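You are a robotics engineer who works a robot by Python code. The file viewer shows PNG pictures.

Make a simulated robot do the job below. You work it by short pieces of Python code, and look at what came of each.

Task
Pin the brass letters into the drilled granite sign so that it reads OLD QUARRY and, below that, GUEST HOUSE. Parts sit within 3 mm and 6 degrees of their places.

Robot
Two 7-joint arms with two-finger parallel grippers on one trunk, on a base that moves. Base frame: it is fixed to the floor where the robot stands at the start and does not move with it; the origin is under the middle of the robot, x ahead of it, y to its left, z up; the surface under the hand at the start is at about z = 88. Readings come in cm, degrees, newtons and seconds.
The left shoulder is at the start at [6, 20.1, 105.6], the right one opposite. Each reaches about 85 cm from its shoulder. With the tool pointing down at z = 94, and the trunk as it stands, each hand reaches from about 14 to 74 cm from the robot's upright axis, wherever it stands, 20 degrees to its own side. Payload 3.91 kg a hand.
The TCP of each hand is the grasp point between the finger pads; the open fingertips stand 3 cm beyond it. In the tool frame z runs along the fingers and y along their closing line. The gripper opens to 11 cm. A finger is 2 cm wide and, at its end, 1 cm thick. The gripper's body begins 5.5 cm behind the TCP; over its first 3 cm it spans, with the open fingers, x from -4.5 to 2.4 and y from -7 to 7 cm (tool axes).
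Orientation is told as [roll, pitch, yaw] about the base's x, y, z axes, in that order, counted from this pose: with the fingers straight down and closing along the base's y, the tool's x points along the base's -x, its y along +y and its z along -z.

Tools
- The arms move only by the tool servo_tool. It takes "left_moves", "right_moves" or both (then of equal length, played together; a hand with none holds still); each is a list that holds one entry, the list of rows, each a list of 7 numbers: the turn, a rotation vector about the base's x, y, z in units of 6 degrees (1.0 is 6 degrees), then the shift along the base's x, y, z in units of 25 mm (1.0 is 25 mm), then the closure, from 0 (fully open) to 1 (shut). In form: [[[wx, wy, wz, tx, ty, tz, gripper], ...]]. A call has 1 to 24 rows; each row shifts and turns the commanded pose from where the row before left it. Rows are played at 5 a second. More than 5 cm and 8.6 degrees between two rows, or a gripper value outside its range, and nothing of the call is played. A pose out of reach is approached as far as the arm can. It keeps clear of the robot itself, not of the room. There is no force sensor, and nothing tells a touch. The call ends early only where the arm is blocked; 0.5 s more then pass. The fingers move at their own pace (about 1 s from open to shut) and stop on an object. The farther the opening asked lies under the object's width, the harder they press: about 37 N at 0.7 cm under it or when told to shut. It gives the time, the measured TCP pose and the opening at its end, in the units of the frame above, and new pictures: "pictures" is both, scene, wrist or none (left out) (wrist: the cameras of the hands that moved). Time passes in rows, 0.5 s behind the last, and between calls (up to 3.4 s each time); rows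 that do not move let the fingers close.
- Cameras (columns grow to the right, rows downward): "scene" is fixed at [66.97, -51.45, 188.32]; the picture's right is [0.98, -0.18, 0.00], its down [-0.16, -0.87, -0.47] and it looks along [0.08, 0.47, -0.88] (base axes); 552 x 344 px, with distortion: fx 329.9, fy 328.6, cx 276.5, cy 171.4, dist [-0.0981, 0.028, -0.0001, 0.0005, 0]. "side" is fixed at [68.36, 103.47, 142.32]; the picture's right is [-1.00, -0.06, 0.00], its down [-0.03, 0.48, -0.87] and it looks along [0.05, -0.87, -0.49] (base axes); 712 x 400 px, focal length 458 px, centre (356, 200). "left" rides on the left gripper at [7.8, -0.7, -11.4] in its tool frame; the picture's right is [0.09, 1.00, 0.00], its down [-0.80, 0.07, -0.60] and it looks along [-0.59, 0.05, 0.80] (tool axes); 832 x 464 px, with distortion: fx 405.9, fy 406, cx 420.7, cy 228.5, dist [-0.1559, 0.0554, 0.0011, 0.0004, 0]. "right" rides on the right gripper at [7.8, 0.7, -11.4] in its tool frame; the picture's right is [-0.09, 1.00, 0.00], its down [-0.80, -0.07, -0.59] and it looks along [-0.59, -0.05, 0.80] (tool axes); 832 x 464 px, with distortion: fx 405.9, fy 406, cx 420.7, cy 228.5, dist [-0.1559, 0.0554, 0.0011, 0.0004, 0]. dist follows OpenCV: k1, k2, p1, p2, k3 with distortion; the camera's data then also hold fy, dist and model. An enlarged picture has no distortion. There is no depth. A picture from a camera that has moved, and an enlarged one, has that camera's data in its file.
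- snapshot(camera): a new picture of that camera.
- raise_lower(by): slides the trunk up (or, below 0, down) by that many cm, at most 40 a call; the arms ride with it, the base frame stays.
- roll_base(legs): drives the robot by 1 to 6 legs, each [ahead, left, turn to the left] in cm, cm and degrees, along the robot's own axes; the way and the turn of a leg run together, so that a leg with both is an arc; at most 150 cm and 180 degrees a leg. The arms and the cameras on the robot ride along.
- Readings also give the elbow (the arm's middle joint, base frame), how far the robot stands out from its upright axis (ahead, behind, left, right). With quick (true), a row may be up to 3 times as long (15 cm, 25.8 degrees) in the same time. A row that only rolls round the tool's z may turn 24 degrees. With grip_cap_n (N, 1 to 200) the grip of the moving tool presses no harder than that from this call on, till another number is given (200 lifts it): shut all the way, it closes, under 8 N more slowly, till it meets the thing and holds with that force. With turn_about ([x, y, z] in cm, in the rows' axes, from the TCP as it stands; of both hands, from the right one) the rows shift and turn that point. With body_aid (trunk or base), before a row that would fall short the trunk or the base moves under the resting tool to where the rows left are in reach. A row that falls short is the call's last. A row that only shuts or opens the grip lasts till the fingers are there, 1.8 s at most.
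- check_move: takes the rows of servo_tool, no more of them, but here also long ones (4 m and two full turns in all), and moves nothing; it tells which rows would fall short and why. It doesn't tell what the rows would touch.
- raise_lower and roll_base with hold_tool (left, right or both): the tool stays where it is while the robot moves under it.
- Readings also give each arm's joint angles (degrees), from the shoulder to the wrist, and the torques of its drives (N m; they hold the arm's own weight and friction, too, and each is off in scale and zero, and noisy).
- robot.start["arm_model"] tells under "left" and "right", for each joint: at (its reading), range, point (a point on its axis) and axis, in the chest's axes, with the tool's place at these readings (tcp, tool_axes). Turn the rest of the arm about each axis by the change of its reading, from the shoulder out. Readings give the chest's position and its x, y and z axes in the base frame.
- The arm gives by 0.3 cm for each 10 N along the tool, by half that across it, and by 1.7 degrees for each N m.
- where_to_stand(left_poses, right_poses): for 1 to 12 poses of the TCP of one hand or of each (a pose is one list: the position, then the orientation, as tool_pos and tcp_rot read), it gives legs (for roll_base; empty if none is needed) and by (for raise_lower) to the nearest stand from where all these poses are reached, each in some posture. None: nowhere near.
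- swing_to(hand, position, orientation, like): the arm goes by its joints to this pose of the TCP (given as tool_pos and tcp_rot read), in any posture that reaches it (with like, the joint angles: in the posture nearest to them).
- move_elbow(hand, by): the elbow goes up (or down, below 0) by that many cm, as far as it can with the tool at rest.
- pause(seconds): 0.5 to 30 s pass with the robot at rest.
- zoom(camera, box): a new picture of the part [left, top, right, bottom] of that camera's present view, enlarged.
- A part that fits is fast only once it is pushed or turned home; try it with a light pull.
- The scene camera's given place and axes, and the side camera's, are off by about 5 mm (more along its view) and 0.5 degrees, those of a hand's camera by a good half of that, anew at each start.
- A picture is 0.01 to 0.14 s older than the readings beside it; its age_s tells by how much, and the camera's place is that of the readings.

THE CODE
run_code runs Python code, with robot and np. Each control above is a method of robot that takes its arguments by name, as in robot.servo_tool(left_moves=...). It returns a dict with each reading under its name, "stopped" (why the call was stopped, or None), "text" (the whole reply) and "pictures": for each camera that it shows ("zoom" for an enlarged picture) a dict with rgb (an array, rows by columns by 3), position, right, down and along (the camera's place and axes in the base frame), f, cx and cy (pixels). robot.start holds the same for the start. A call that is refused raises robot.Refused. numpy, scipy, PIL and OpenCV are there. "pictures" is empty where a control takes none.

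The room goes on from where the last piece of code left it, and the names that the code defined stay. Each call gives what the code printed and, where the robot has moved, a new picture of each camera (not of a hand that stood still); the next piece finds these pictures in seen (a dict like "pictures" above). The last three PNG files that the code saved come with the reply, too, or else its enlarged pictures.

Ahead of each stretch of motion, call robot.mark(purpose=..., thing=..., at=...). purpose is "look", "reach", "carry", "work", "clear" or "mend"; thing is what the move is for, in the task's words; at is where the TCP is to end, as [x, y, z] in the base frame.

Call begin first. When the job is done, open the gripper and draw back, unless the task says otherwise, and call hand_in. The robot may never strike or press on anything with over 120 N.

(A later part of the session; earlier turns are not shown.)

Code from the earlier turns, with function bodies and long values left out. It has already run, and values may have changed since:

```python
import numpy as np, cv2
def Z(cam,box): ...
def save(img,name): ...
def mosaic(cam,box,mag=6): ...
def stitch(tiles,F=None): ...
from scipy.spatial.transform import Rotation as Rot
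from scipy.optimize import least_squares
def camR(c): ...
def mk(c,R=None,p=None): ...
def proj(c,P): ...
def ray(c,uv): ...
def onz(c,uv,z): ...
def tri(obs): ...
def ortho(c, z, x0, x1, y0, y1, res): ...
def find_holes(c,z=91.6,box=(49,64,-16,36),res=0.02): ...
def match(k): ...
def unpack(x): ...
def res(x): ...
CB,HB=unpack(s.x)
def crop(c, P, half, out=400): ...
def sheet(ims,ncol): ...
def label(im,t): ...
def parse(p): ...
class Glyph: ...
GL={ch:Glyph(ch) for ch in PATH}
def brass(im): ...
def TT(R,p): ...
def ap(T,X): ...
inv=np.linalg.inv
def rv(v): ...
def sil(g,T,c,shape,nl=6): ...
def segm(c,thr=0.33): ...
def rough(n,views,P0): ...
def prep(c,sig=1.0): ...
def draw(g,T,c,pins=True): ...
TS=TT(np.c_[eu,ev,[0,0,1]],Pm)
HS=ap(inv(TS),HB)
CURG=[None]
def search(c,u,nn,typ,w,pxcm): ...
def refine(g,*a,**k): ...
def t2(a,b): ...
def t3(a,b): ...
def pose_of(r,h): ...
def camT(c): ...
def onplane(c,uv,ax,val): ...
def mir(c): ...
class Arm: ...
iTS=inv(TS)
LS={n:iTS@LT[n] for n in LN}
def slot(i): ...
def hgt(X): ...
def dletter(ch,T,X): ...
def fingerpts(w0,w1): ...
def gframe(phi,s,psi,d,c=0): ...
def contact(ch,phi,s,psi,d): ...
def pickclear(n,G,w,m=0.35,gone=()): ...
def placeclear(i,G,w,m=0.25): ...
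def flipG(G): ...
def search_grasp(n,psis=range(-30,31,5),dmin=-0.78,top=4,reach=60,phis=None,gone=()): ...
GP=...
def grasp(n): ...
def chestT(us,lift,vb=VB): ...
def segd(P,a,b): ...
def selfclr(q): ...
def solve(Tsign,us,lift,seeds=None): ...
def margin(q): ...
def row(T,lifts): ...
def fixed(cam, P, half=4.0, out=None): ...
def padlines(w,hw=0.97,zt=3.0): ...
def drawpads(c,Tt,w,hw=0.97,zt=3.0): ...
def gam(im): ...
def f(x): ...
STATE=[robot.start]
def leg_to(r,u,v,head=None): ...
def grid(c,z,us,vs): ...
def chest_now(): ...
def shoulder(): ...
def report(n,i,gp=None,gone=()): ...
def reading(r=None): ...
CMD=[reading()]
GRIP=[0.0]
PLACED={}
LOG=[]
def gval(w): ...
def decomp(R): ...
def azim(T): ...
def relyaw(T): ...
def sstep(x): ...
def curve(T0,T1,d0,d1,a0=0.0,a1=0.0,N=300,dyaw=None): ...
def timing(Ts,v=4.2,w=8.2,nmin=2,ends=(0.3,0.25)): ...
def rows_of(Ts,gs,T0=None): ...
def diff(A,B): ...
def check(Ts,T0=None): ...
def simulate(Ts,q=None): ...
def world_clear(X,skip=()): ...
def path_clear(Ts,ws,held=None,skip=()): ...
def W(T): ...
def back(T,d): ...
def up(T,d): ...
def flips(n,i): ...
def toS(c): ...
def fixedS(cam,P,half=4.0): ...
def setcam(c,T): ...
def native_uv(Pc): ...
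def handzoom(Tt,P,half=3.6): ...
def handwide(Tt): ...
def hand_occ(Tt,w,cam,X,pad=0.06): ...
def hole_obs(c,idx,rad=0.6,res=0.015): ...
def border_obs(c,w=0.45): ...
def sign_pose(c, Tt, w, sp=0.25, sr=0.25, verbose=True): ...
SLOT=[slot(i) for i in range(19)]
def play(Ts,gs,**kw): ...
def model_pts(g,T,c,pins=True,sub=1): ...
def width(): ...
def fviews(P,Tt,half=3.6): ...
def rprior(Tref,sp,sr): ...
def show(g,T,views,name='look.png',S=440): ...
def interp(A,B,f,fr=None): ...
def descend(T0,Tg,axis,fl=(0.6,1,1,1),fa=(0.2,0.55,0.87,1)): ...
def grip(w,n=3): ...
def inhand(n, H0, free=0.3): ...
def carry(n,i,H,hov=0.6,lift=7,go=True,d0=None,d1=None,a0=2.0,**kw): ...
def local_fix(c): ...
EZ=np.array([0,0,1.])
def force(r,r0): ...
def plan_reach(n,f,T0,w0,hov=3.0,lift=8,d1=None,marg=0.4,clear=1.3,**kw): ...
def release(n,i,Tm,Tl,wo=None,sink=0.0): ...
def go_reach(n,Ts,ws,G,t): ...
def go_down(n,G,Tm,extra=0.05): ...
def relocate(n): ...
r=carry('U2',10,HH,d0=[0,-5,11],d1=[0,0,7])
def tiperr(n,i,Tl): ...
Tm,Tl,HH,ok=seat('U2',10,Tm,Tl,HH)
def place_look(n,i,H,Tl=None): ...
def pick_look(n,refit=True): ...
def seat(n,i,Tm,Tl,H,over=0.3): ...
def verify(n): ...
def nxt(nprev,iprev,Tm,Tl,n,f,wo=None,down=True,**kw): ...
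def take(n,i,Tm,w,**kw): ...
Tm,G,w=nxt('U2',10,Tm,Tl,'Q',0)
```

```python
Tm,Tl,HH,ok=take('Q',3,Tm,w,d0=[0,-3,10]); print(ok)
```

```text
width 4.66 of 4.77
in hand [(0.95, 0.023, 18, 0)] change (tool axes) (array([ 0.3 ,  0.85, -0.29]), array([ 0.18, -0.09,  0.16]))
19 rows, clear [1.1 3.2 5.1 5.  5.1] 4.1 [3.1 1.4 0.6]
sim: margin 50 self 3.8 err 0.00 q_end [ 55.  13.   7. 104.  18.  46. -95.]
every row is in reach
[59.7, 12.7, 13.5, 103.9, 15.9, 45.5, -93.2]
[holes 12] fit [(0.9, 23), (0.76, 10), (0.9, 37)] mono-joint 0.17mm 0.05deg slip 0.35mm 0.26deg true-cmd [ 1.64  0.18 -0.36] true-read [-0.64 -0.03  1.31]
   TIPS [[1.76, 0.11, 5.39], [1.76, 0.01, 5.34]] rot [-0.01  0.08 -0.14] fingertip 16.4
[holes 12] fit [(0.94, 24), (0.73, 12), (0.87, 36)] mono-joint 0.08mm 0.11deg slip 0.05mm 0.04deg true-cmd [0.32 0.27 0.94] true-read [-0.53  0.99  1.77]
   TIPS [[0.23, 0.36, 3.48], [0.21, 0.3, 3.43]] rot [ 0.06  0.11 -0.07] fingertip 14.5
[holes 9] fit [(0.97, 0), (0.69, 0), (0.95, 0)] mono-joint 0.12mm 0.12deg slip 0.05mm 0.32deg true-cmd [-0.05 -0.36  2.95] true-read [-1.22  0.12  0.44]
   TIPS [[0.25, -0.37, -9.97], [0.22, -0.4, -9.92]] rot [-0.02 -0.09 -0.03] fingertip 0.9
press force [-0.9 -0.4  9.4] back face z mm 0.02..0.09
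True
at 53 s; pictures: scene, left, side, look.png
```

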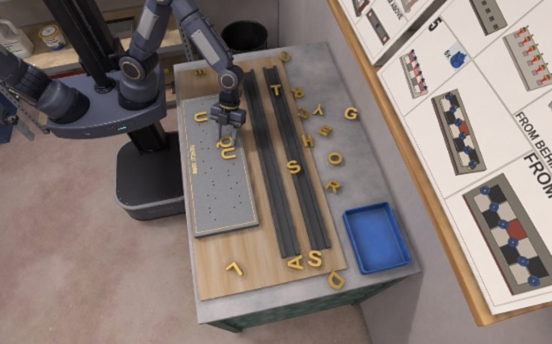

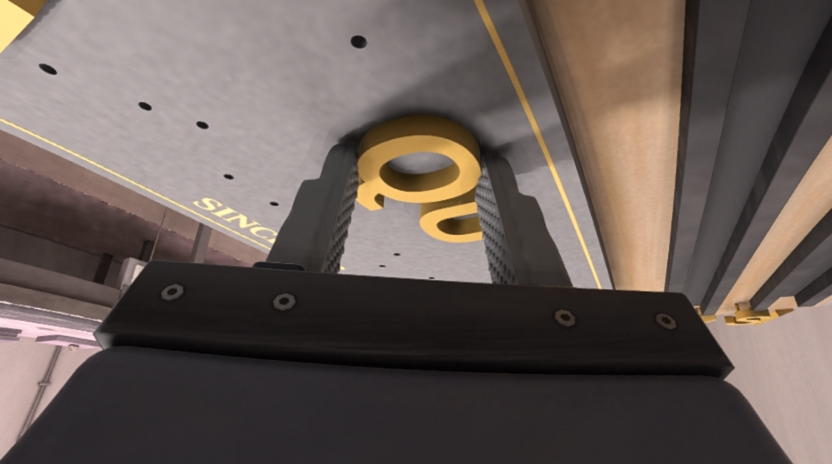

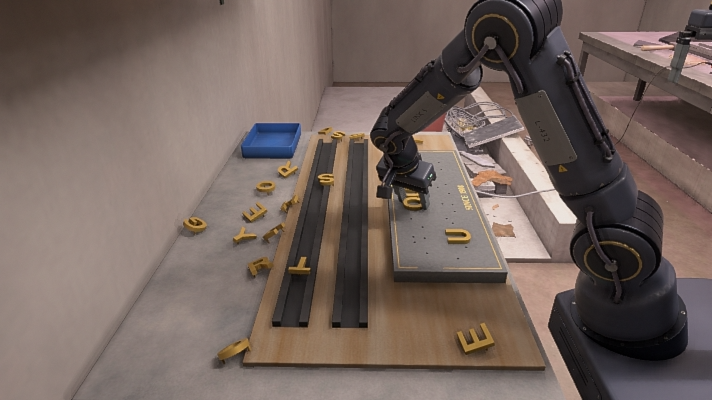

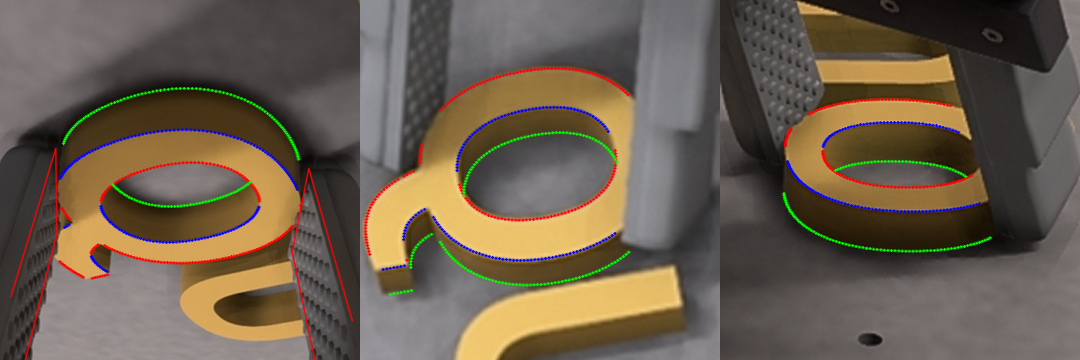

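```python
R180=TT(rv([0,0,180]),[0,0,0])
def fitres(g,T,vs):
    CURG[0]=g; o=[]
    for c in vs:
        px=c['f']/((T[:3,3]-c['p'])@c['R'][:,2]); X,u,nn,typ=model_pts(g,T,prep(c),False); d,wt=search(c,u,nn,typ,0.07*px,px); k=(wt>0.5)&(typ!=1)
        o.append(round(float(np.sqrt(np.mean(np.minimum(np.abs(d[k]/px),0.04)**2))*10),3))
    return o
for n in ('O1','O2','H'):
    vs=fviews(LS[n][:3,3],reading())
    for nm,T in (('as is',LS[n]),('turned',LS[n]@R180)):
        T2,_,_,st=refine(GL[n[0]],T,vs,ws=(.2,.12,.08,.06,.05)); print(n,nm,st,fitres(GL[n[0]],T2,vs))
save(np.zeros((8,8,3)),'look.png')
```

```text
O1 as is [(0.59, 0.08, 2, 14), (0.74, 0.045, 31, 34)] [0.137, 0.077]
O1 turned [(0.58, 0.072, 14, 3), (0.72, 0.042, 33, 31)] [0.114, 0.061]
O2 as is [(0.8, 0.06, 3, 0), (0.94, 0.047, 15, 35)] [0.101, 0.073]
O2 turned [(0.8, 0.062, 0, 2), (0.93, 0.069, 35, 15)] [0.126, 0.096]
H as is [(0.53, 0.221, 3, 19), (0.76, 0.126, 32, 32)] [0.201, 0.151]
H turned [(0.59, 0.198, 18, 0), (0.76, 0.17, 32, 32)] [0.187, 0.186]
at 53 s; pictures: look.png
```

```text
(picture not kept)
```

```python
vs=fviews(LS['O1'][:3,3],reading()); LS['O1']=refine(GL['O'],LS['O1']@R180,vs,ws=(.2,.12,.08,.06,.05))[0]
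save(np.zeros((8,8,3)),'look.png')
report('O1',0,(88,0.55,-23,-0.76)); flips('O1',0)
print(np.round(ap(TS,LS['O1'][:3,3]),1))
```

```text
O1 (88, 0.55, -23, -0.76) w 4.63 h 0.70 ov 0.63 edge 0.10 D pick 58.2 (dz 5.6) place 28.4 clr [ 0.13  9.   12.21] wall f1 7.2 body [5.6, 5.6] {}
O1 flip 0 relyaw now -86 pick -18 place -75 yaw pick 71 place -2
O1 flip 1 relyaw now -86 pick 162 place 105 yaw pick 251 place 178
[89.9 55.5 90. ]
at 53 s; pictures: look.png
```

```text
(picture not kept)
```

```python
Tm,G,w=nxt('Q',3,Tm,Tl,'O1',0,wo=width()+0.55)
```

```text
check O1 [0.61, 0.75] [-0.12  0.05  0.06] [-0.   -0.04 -0.12]
O1 18 rows, clear [0.5 2.9 5.3 6.6] 5.3 [4.5 3.1 2.1]
sim: margin 35 self 2.2 err 0.00 q_end [ 76.  39. -25.  51.  -4.  76. -18.]
every row is in reach
[77.4, 37.6, -22.0, 52.2, -6.8, 75.4, -17.8] elbow z 123.94 chest z 105.44
hand view [(0.96, 0.019, 25, 14)] true-reading [-0.37 -1.13 -0.14] [-0.    0.13  0.36] true-cmd [-0.95 -0.06 -0.29]
clear [1.5 0.6 0.1 0.1]
hand view [(0.95, 0.019, 26, 18)] true-reading [-2.56 -1.5   0.02] [ 0.   -0.    0.22] true-cmd [ 0.18 -0.34  0.55]
tool minus grasp, tool axes mm [ 0.37 -0.1  -0.06] clear [0.1]
at 59 s; pictures: scene, left, side, look.png
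```

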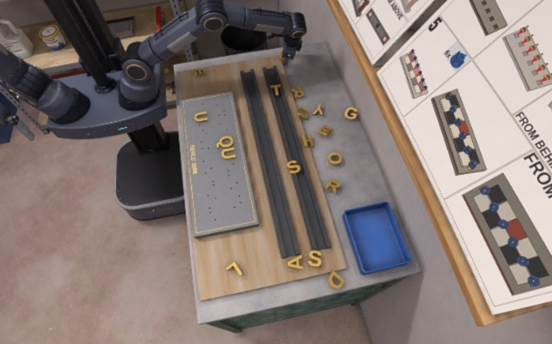

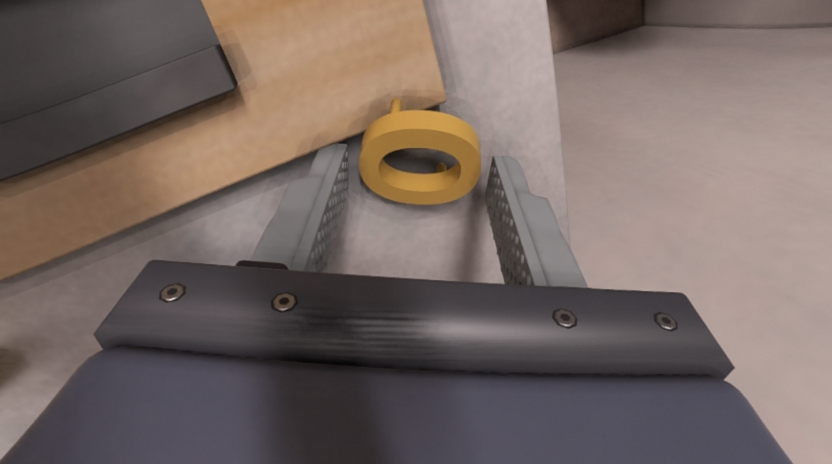

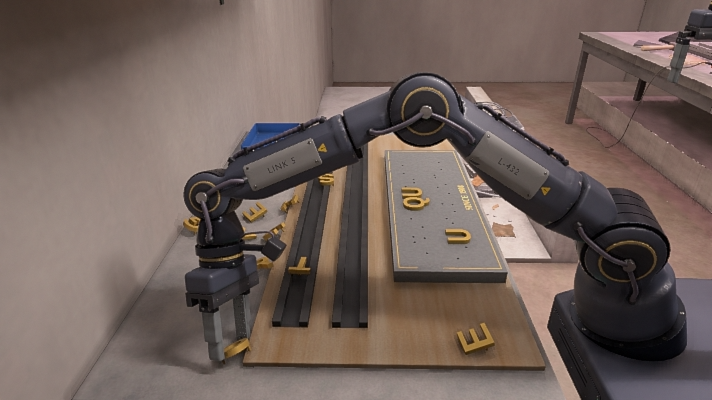

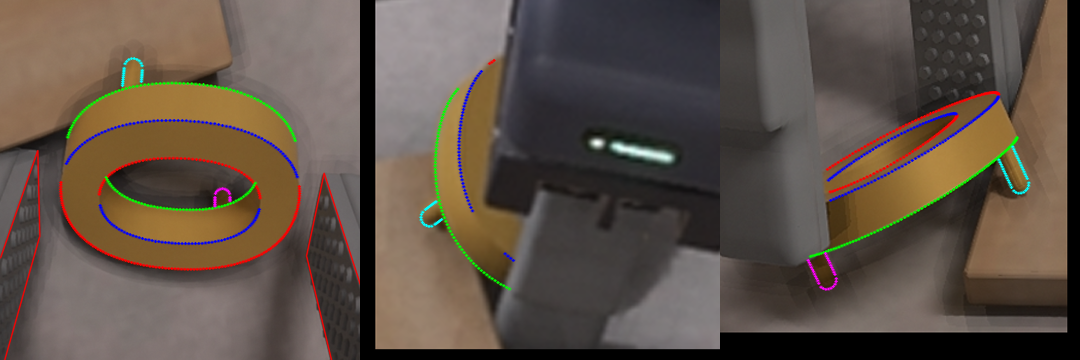

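```python
def fit_off(L):
    A=[l[2] for l in L]; B=[iTS@pose_of(l[3],'left') for l in L]; c=np.mean([a[:3,3] for a in A],0)
    def mkO(x): return TT(np.eye(3),c+x[:3])@TT(rv(x[3:]),[0,0,0])@TT(np.eye(3),-c)
    def f(x):
        O=mkO(x); return np.concatenate([np.r_[diff(a,O@b)[0]/0.7,np.degrees(Rot.from_matrix(a[:3,:3]@(O@b)[:3,:3].T).as_rotvec())/0.15] if 0 else np.r_[(a-O@b)[:3,3]/0.07,np.degrees(Rot.from_matrix(a[:3,:3]@(O@b)[:3,:3].T).as_rotvec())/0.15] for a,b in zip(A,B)])
    s=least_squares(f,np.zeros(6)); print('OFF',np.round(s.x,3),'rms',np.round(np.sqrt((s.fun.reshape(-1,6)**2).mean(0))*[.7,.7,.7,.15,.15,.15],2)); return mkO(s.x)
OFF=fit_off(LOG)
Tm,Tl,HH,ok=take('O1',0,Tm,w); print(ok)
```

```text
OFF [-0.07   0.254 -0.149 -0.052  0.006  0.115] rms [0.65 0.58 0.65 0.09 0.05 0.11]
width 4.55 of 4.63
in hand [(0.96, 0.018, 27, 18)] change (tool axes) (array([ 0.12, -0.15, -1.17]), array([ 0.25, -0.1 ,  0.36]))
15 rows, clear [0.7 2.8 4.  4.4 5. ] 4.2 [3.2 1.6 0.6]
sim: margin 40 self 2.9 err 0.00 q_end [ 57.  -8. -11. 128.  22.  36. -89.]
every row is in reach
[61.2, -8.5, -7.4, 128.0, 23.0, 36.5, -90.3]
[holes 6] fit [(0.95, 45), (0.6, 10), (0.9, 40)] mono-joint 0.10mm 0.09deg slip 0.13mm 0.11deg true-cmd [ 0.03 -0.19 -0.47] true-read [-0.58 -0.13 -0.12]
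   TIPS [[-0.04, -0.13, 5.48], [0.0, -0.3, 5.36]] rot [-0.08  0.14 -0.23] fingertip 15.7
[holes 5] fit [(0.97, 0), (0.69, 0), (0.91, 0)] mono-joint 0.07mm 0.01deg slip 0.07mm 0.32deg true-cmd [-0.66 -0.61  3.09] true-read [ 0.63  0.32 -0.17]
   TIPS [[-0.31, -0.44, -10.02], [-0.37, -0.43, -9.78]] rot [ 0.3  -0.21  0.07] fingertip 0.2
press force [0.1 0.6 7.8] back face z mm -0.05..0.25
True
at 65 s; pictures: scene, left, side, look.png
```

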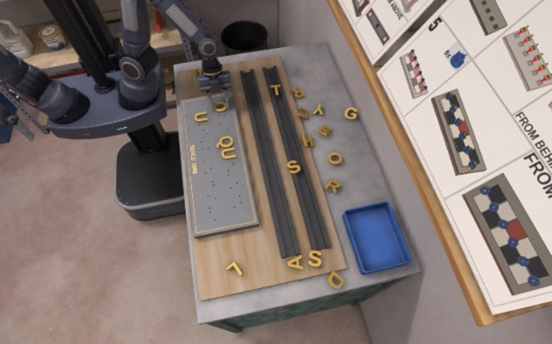

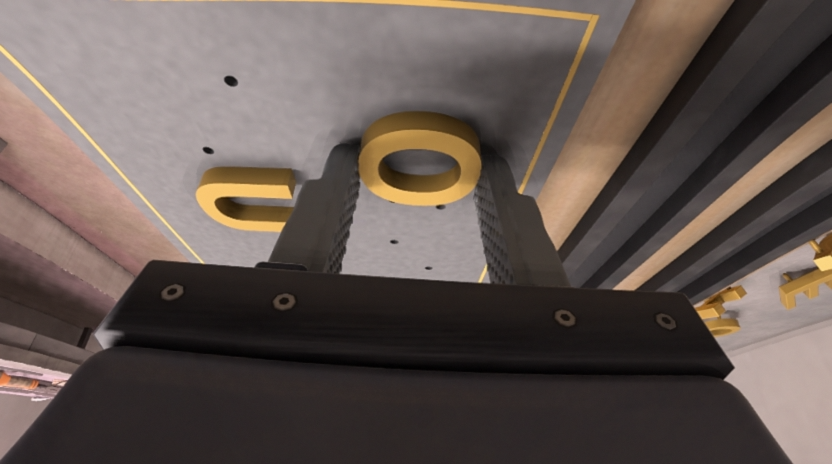

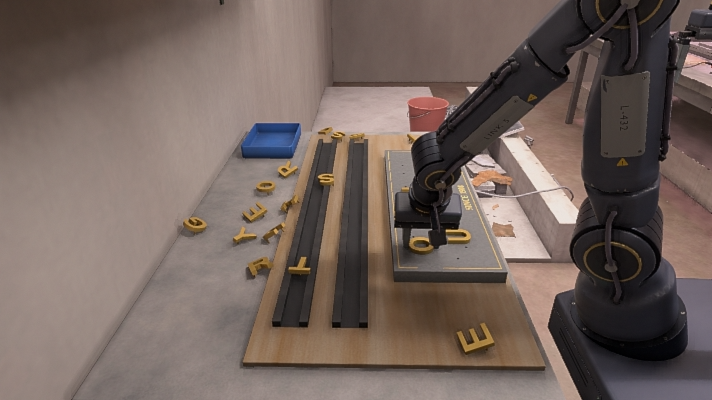

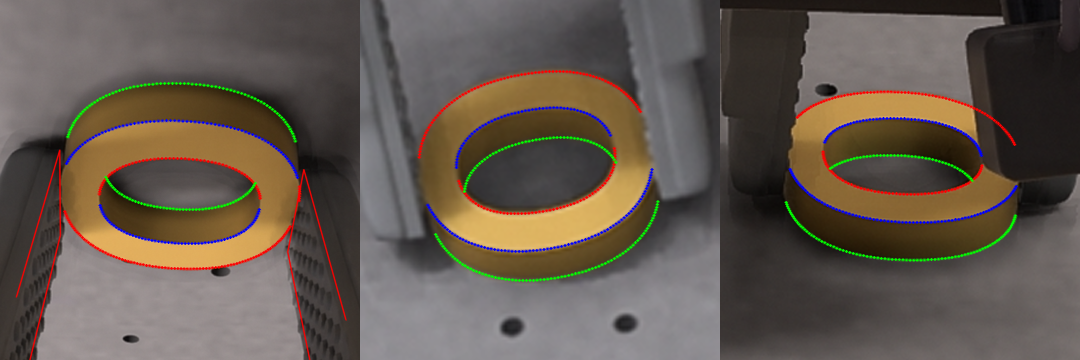

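```python
GP['T']=(90,0,0,-0.7)
flips('T',13)
try:
    Tm,G,w=nxt('O1',0,Tm,Tl,'T',0,down=False)
finally:
    Tr=reading(); P=LS['T'][:3,3]; hv=crop(handzoom(Tr,P,3.2),P,3.0,900)
    save(hv['rgb'],'a.png')
```

```text
T flip 0 relyaw now -74 pick 14 place -28 yaw pick 87 place 0
T flip 1 relyaw now -74 pick -166 place 152 yaw pick -93 place 180
check T [0.5, 0.62] [ 0.1  -0.1   0.39] [-0.37 -1.52 -0.43]
Traceback (most recent call last):
  File "code55", line 5, in <module>
    Tm,G,w=nxt('O1',0,Tm,Tl,'T',0,down=False)
           ~~~^^^^^^^^^^^^^^^^^^^^^^^^^^^^^^^
  File "code49", line 48, in nxt
    assert verify(n),'letter has moved'
           ~~~~~~^^^
AssertionError: letter has moved
at 65 s; pictures: a.png
```

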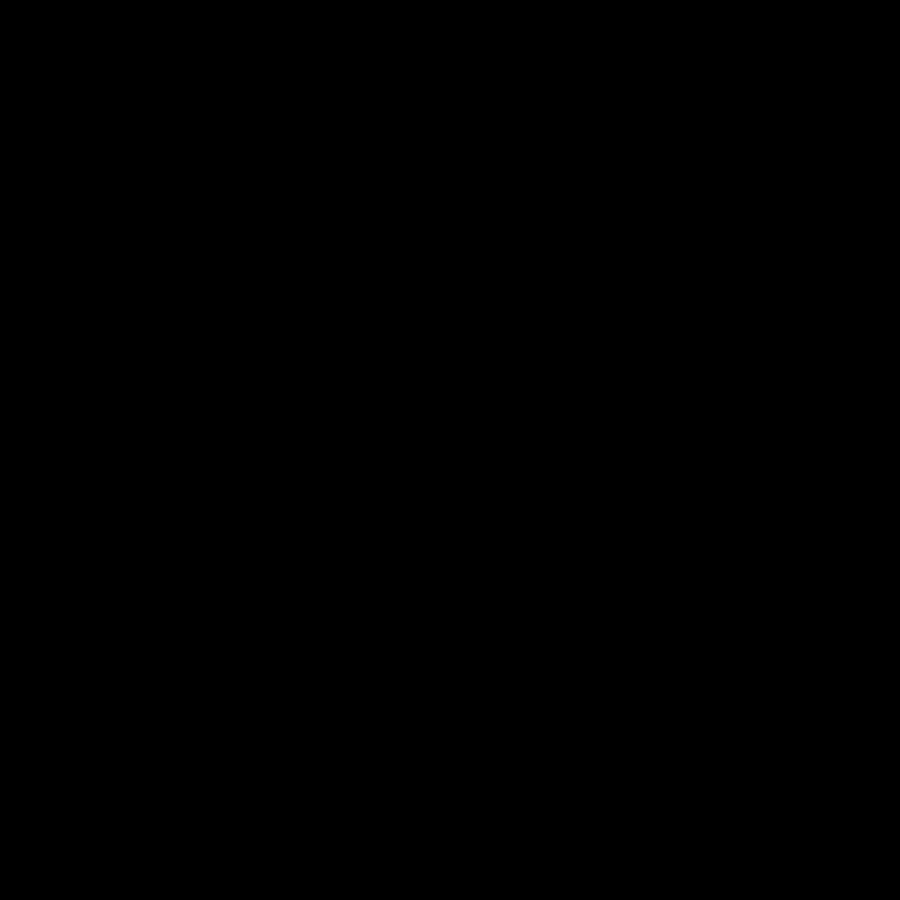

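```python
CS={k:toS(CB[k]) for k in CB}
def views0(n):
    ks=['scene','side']+{'E1':['left'],'A':['left'],'T':['right']}.get(n,[])
    return [crop(CS[k],LS[n][:3,3],3.8,300 if k in('scene','side') else 420) for k in ks]
for bev in (1e-4,0.02,0.035,0.05,0.07):
    o=[]
    for n in ('E1','E2','T','H','Y','L','A'):
        g=GL[n[0]]; g.bev=bev; vs=views0(n); T2,_,_,st=refine(g,LS[n],vs,ws=(.15,.1,.08,.06,.05)); o.append(np.mean(fitres(g,T2,vs)))
    print(bev,np.round(o,3),round(np.mean(o),3))
save(crop(CS['left'],LS['E1'][:3,3],2.8,700)['rgb'],'a.png')
```

```text
0.0001 [0.183 0.168 0.153 0.213 0.19  0.15  0.148] 0.172
0.02 [0.154 0.152 0.132 0.205 0.163 0.143 0.141] 0.156
0.035 [0.148 0.16  0.137 0.191 0.14  0.142 0.155] 0.153
0.05 [0.149 0.174 0.154 0.187 0.132 0.148 0.162] 0.158
0.07 [0.166 0.205 0.193 0.196 0.148 0.163 0.183] 0.179
at 65 s; pictures: a.png
```

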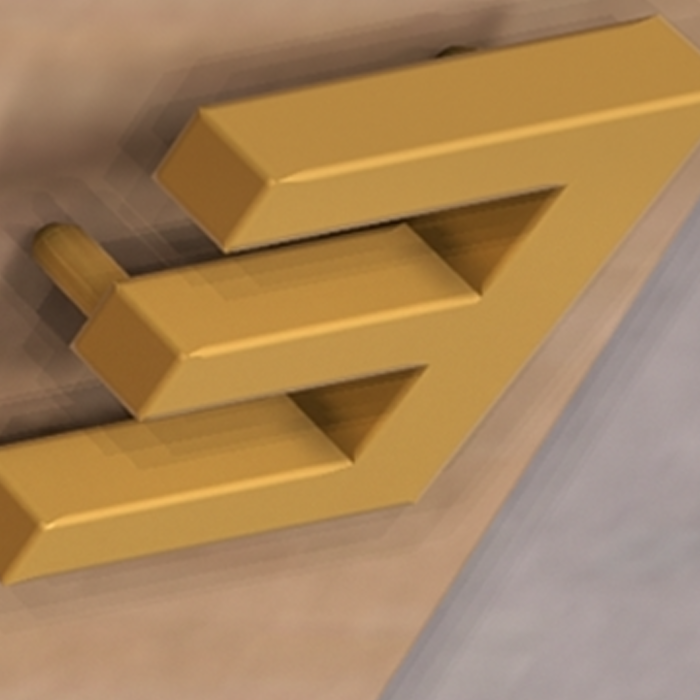

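```python
for n in ('E1','E2','T','H','Y','L','A'):
    g=GL[n[0]]; g.bev=0.03; vs=views0(n); T2,_,_,st=refine(g,LS[n],vs,ws=(.15,.1,.08,.06,.05)); print(n,[s[0] for s in st],*diff(T2,LS[n])); LS[n]=T2
for n in ('U3','R1','R2','G','O2','S1','S2','D'):
    g=GL[n[0]]; vs=views0(n); T2,_,_,st=refine(g,LS[n],vs,ws=(.1,.08,.06,.05)); LS[n]=T2
Tm,G,w=nxt('O1',0,Tm,Tl,'T',0)
```

```text
E1 [0.52, 0.86, 0.86] [ 0.18  0.04 -0.07] [-0.33 -0.11  0.21]
E2 [0.58, 0.92] [ 0.07  0.14 -0.08] [-0.31 -0.11  0.06]
T [0.87, 0.73, 0.59] [ 0.21 -0.23  0.32] [ 0.33 -1.06 -0.34]
H [0.61, 0.47] [-0.06 -0.04  0.  ] [ 0.17 -0.52 -0.73]
Y [0.8, 0.78] [ 0.02  0.03 -0.15] [-0.1   0.15  0.07]
L [0.95, 0.89] [ 0.06 -0.03 -0.13] [0.39 0.37 0.08]
A [0.94, 0.54, 0.73] [ 0.13 -0.01  0.03] [0.3  0.44 0.25]
check T [0.77, 0.87] [-0.09  0.05 -0.06] [ 0.14 -0.18  0.03]
T 15 rows, clear [0.4 2.7 4.9 6. ] 6.5 [5.  3.3 2.3]
sim: margin 47 self 3.3 err 0.00 q_end [ 63.  23. -10.  75. -10.  65.  18.]
every row is in reach
[69.2, 21.8, -1.3, 76.4, -14.1, 65.4, 20.8] elbow z 130.77 chest z 105.66
hand view [(0.91, 0.047, 3, 0)] true-reading [-1.02 -0.22 -0.99] [ 0.01  0.02 -0.23] true-cmd [-0.94  0.45 -2.27]
clear [1.5 0.6 0.1 0.1]
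hand view [(0.85, 0.064, 7, 0)] true-reading [-0.1   0.74 -0.98] [ 0.    0.02 -0.26] true-cmd [ 0.57 -0.06  0.44]
tool minus grasp, tool axes mm [ 0.03 -0.52 -0.  ] clear [0.1]
at 70 s; pictures: scene, left, side, look.png
```

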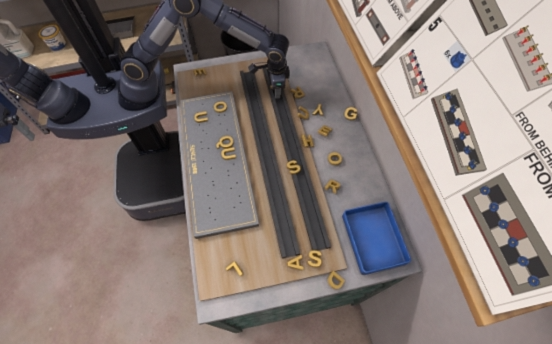

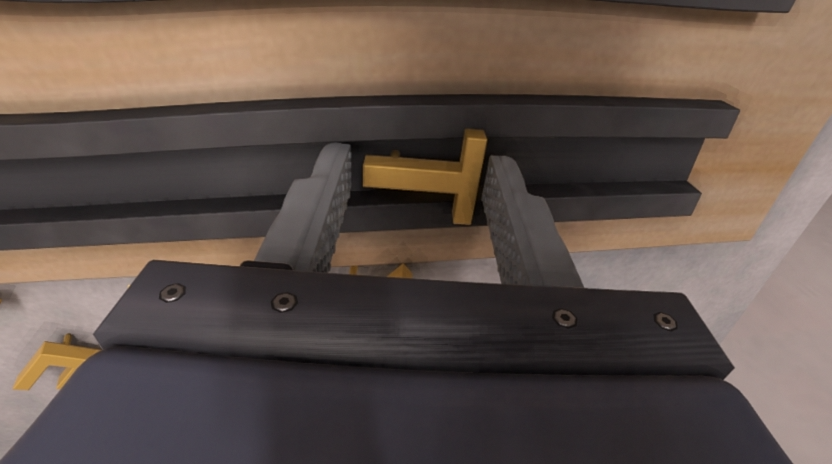

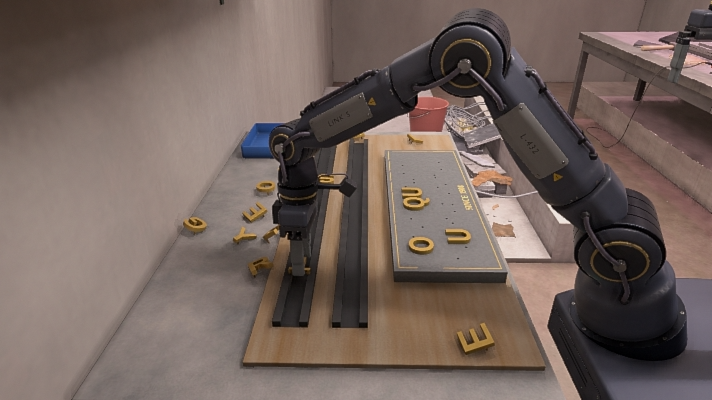

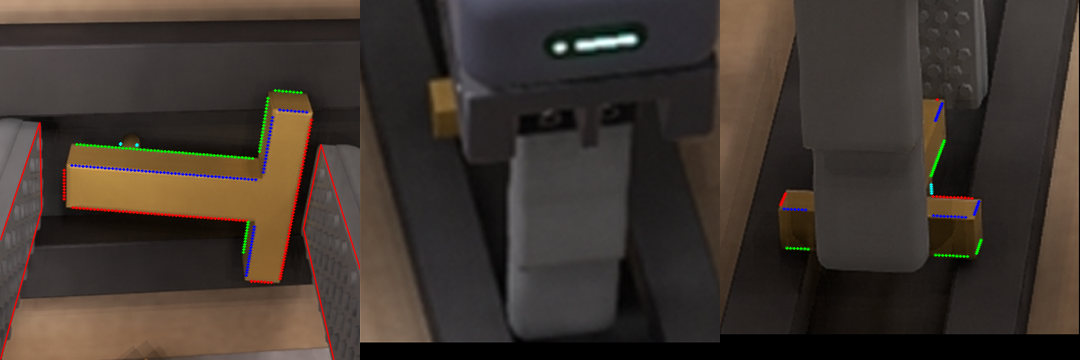

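```python
def fetch(n,i,Tm,w,**kw):
    H0_=inv(Tm)@LS[n]; r=grip(w,2); assert abs(r['left_width']-w)<0.3,'width'
    H=inhand(n,H0_); d=diff(H,H0_); assert np.linalg.norm(d[0])<3.5 and np.linalg.norm(d[1])<6,'shifted in the grip'
    r=carry(n,i,H,**kw); print(r['left_joint angles'])
    return place_look(n,i,H)
Tm,Tl,HH=fetch('T',13,Tm,w)
```

```text
width 4.4 of 4.5
in hand [(0.86, 0.052, 11, 0)] change (tool axes) (array([ 0.34, -1.11, -0.14]), array([-0.33,  0.21, -0.44]))
15 rows, clear [0.9 2.3 4.6 5.6 6.4] 3.9 [3.3 1.6 0.6]
sim: margin 48 self 3.4 err 0.00 q_end [ 39.  16.  20. 105. -29.  56.  -4.]
every row is in reach
[41.4, 15.8, 23.7, 105.1, -29.5, 57.2, -3.4]
[holes 5] fit [(0.85, 6), (0.45, 0), (0.85, 48)] mono-joint 0.64mm 0.55deg slip 2.39mm 0.68deg true-cmd [ 1.03 -0.43  2.92] true-read [-0.41 -0.02 -0.63]
   TIPS [[1.97, -0.47, 7.05], [1.8, -0.48, 6.72]] rot [-0.72  0.76  0.46] fingertip 20.3
at 75 s; pictures: scene, left, side, look.png
```

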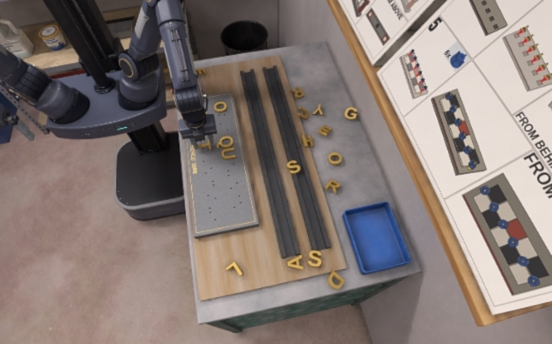

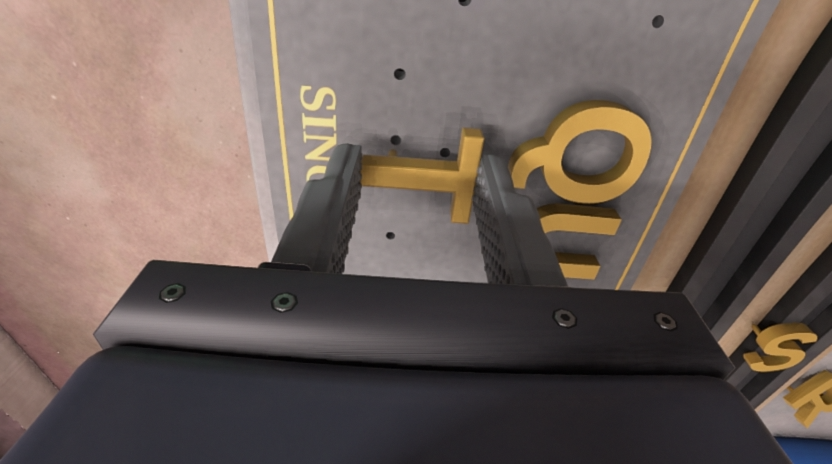

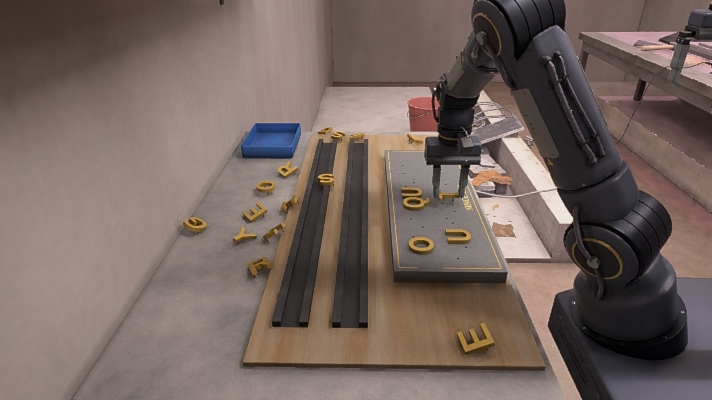

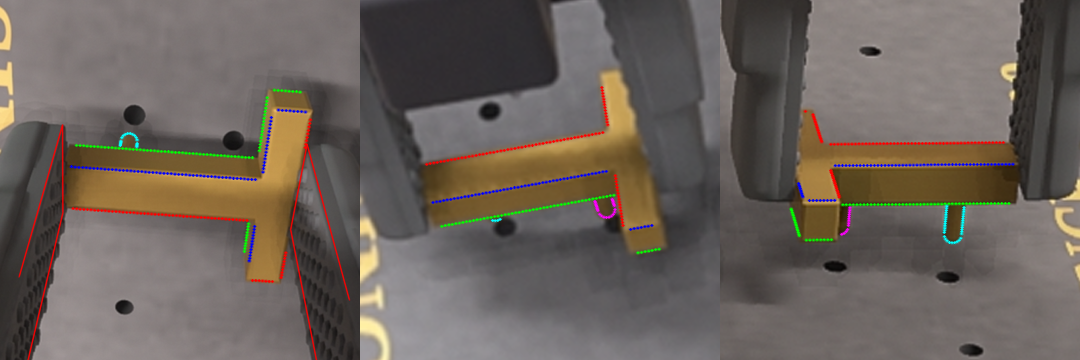

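```python
Tm,Tl,HH,ok=seat('T',13,Tm,Tl,HH); print(ok)
```

```text
[holes 4] fit [(0.85, 8), (0.5, 17), (0.79, 48)] mono-joint 1.41mm 0.89deg slip 0.15mm 0.49deg true-cmd [-0.36 -0.16 -0.51] true-read [0.79 0.42 0.36]
   TIPS [[-0.41, -0.03, 2.04], [-0.37, -0.07, 2.12]] rot [ 0.14 -0.38 -0.09] fingertip 15.7
[holes 4] fit [(0.87, 0), (0.6, 0), (0.87, 0)] mono-joint 1.82mm 1.09deg slip 0.12mm 1.88deg true-cmd [-0.01 -0.54  3.19] true-read [ 1.48 -0.31 -0.72]
   TIPS [[-0.66, -0.59, -9.69], [-0.42, -0.68, -9.9]] rot [-0.26  1.58 -0.62] fingertip 3.8
press force [0.2 0.6 5.8] back face z mm -0.43..0.66
True
at 76 s; pictures: scene, left, side, look.png
```

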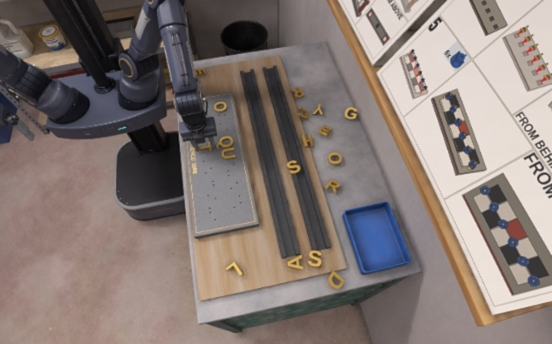

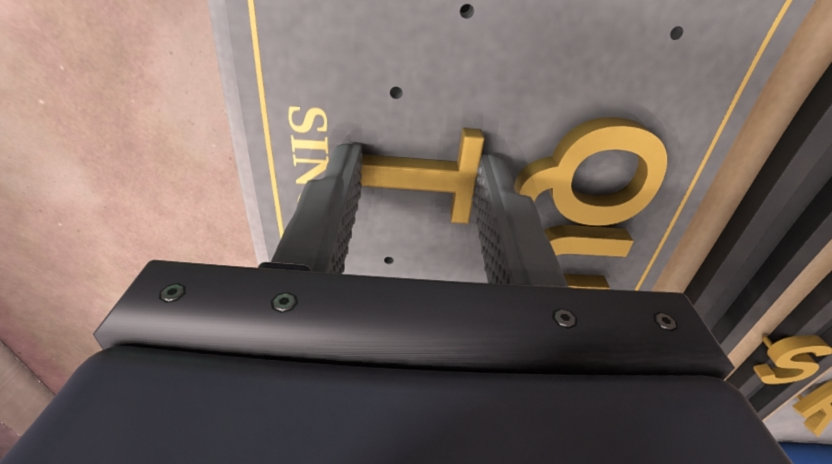

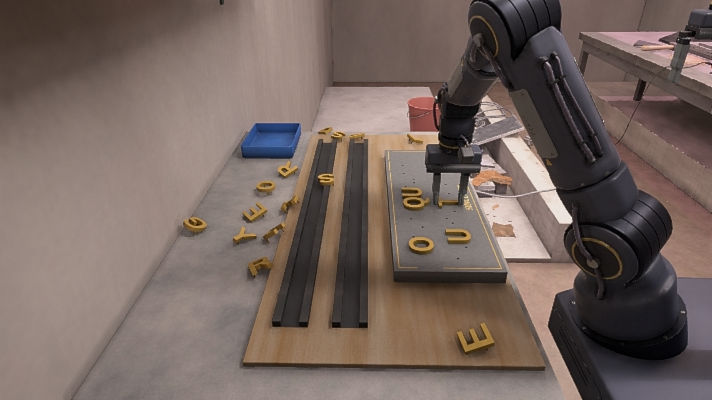

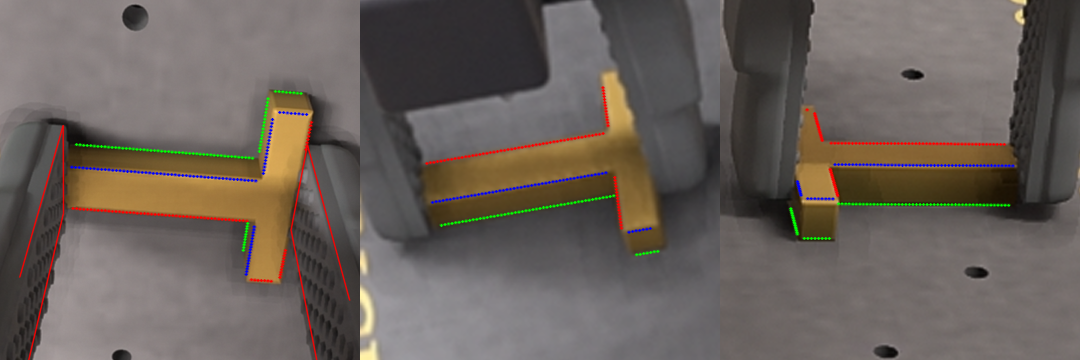

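```python
def pick_look(n,refit=True):
    g=GL[n[0]]; Tr=reading(); P=LS[n][:3,3]; fv=fviews(P,Tr)
    hv=crop(handzoom(Tr,P-LS[n][:3,2]*0.5,4.2),P-LS[n][:3,2]*0.5,4.1,590); hv['occ']=(Tr,width()); hv['hand']=1
    rd=P-hv['p']; rd/=np.linalg.norm(rd); kz=6 if g.bev>0 else 1
    def pr(T):
        d=T[:3,3]-LS[n][:3,3]; return np.r_[d/0.15*0.012,[(d@rd)/0.07*0.012/3]*(kz*kz*9 if kz>1 else 1),np.tile(np.degrees(Rot.from_matrix(T[:3,:3]@LS[n][:3,:3].T).as_rotvec())/0.25*0.012,16)]
    T2,_,_,st=refine(g,LS[n],[hv],ws=(.4,.3,.2,.12,.08,.06,.05),prior=pr)
    Tm=LS[n]@inv(T2)@Tr; d=diff(Tm,Tr)
    print('hand view',st,'true-reading',*d,'true-cmd',diff(Tm,CMD[0])[0])
    hv2=setcam(hv,Tm@inv(Tr)@camT(hv)); hv2['occ']=(Tm,width())
    show(g,LS[n],[hv2]+fv,S=360); LOG.append(('pick',n,Tm,STATE[-1],CMD[0].copy()))
    assert st[0][0]>0.55 and np.linalg.norm(d[0])<5 and np.linalg.norm(d[1])<1.0,'poor fit'
    return Tm
def inhand(n,H0,free=0.3):
    g=GL[n[0]]; Tr=reading(); T=Tr@H0; P=T[:3,3]-T[:3,2]*0.5
    hv=crop(handzoom(Tr,P,4.2),P,4.1,590); hv['occ']=(Tr,width()+0.1); hv['hand']=1
    rd=P-hv['p']; rd/=np.linalg.norm(rd); p0=rprior(T,1,10)
    pr=(lambda X:np.r_[p0(X),[((X[:3,3]-T[:3,3])@rd)/0.07*0.004]*300]) if g.bev>0 else p0
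    T2,_,_,st=refine(g,T,[hv],ws=(free,.2,.12,.08,.06,.05),prior=pr)
    H=inv(Tr)@T2; print('in hand',st,'change (tool axes)',*diff(H,H0)); show(g,T2,[hv]); return H
def flat(T):
    y=np.arctan2(T[1,0]-T[0,1],T[0,0]+T[1,1]); return TT(rv([0,0,np.degrees(y)]),[T[0,3],T[1,3],0.9])
report('E1',11,(90,0.1,8,-0.7))
Tm,G,w=nxt('T',13,Tm,flat(Tl),'E1',0,wo=width()+0.6)
```

```text
E1 (90, 0.1, 8, -0.7) w 4.50 h 0.70 ov 1.87 edge 0.00 D pick 27.9 (dz 7.0) place 34.4 clr [ 0.13  9.   43.03] wall f1 43.0 body [7.5, 7.5] {}
check E1 [0.68, 0.83] [ 0.22 -0.09 -0.22] [ 0.27 -0.05 -0.07]
E1 14 rows, clear [0.7 3.  5.2 6.6] 6.5 [5.  3.2 2.3]
sim: margin 47 self 4.0 err 0.00 q_end [ 66. -10. -36. 126.  -3.  59. -90.]
every row is in reach
[64.1, -10.9, -37.6, 126.1, -4.2, 59.5, -89.8] elbow z 138.8 chest z 105.47
hand view [(0.87, 0.067, 0, 0)] true-reading [ 0.17  0.29 -0.53] [-0.05  0.01  0.28] true-cmd [-1.15 -0.53  0.68]
clear [1.8 0.7 0.4 0.1]
hand view [(0.87, 0.057, 0, 0)] true-reading [0.62 0.62 0.62] [0.01 0.01 0.28] true-cmd [ 0.8   0.06 -1.05]
tool minus grasp, tool axes mm [-0.82  0.22  1.52] clear [-0.]
at 82 s; pictures: scene, left, side, look.png
```

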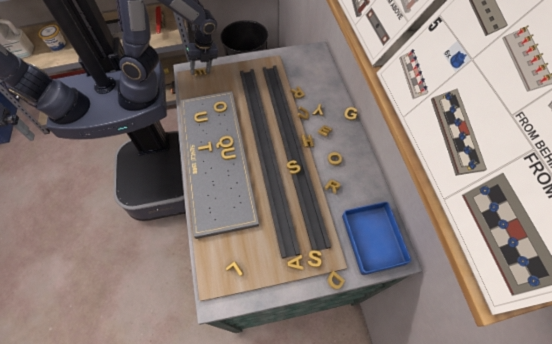

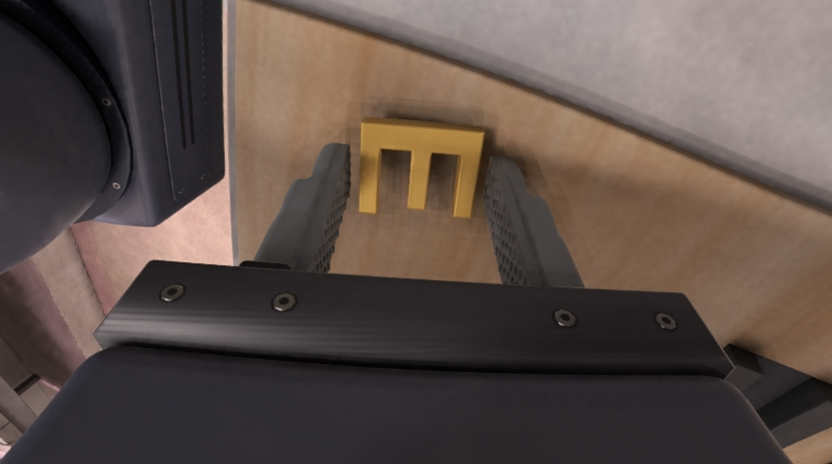

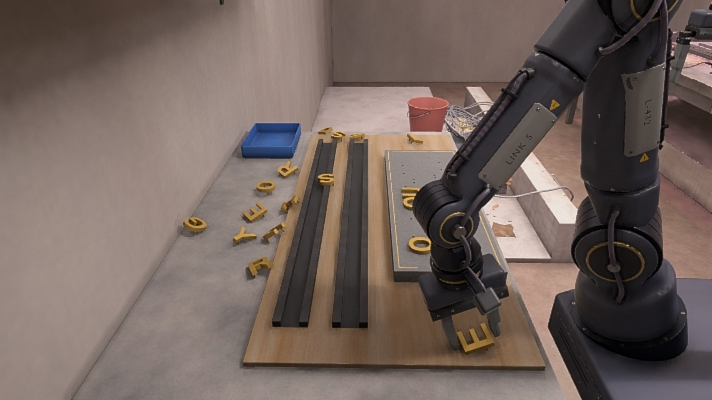

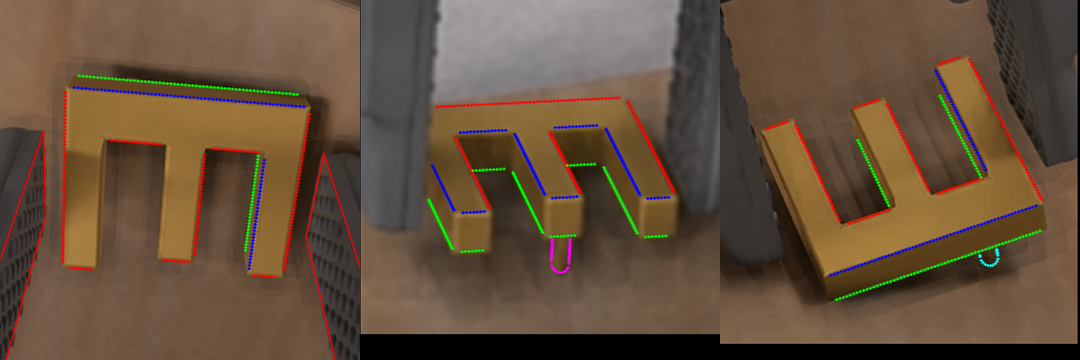

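```python
Tm,Tl,HH,ok=take('E1',11,Tm,w); print(ok)
```

```text
width 4.39 of 4.5
in hand [(0.88, 0.081, 0, 0)] change (tool axes) [-0.37  0.1  -0.62] [-0.03  0.07 -0.17]
12 rows, clear [1.2 3.5 5.9 7.1 5.9] 3.8 [2.4 1.2 0.6]
sim: margin 49 self 3.8 err 0.00 q_end [ 46.   8.  22. 115. -29.  60.  -8.]
every row is in reach
[45.7, 7.7, 22.2, 115.9, -28.9, 59.6, -7.1]
[holes 6] fit [(0.74, 0), (0.49, 11), (0.81, 31)] mono-joint 0.42mm 0.55deg slip 0.42mm 0.52deg true-cmd [ 0.66 -0.06 -0.9 ] true-read [-0.39 -0.64  0.7 ]
   TIPS [[0.15, 0.06, 5.68], [0.18, -0.12, 5.36]] rot [ 0.09  0.72 -0.35] fingertip 14.9
[holes 5] fit [(0.93, 0), (0.34, 0), (0.69, 0)] mono-joint 0.44mm 0.65deg slip 0.17mm 0.38deg true-cmd [-0.07  0.26  3.71] true-read [-0.16  0.52  0.17]
   TIPS [[0.03, 0.41, -9.37], [0.02, 0.31, -9.42]] rot [ 0.29  0.22 -0.19] fingertip 0.2
press force [-2.2  0.9 11.9] back face z mm 0.44..0.81
True
at 88 s; pictures: scene, left, side, look.png
```

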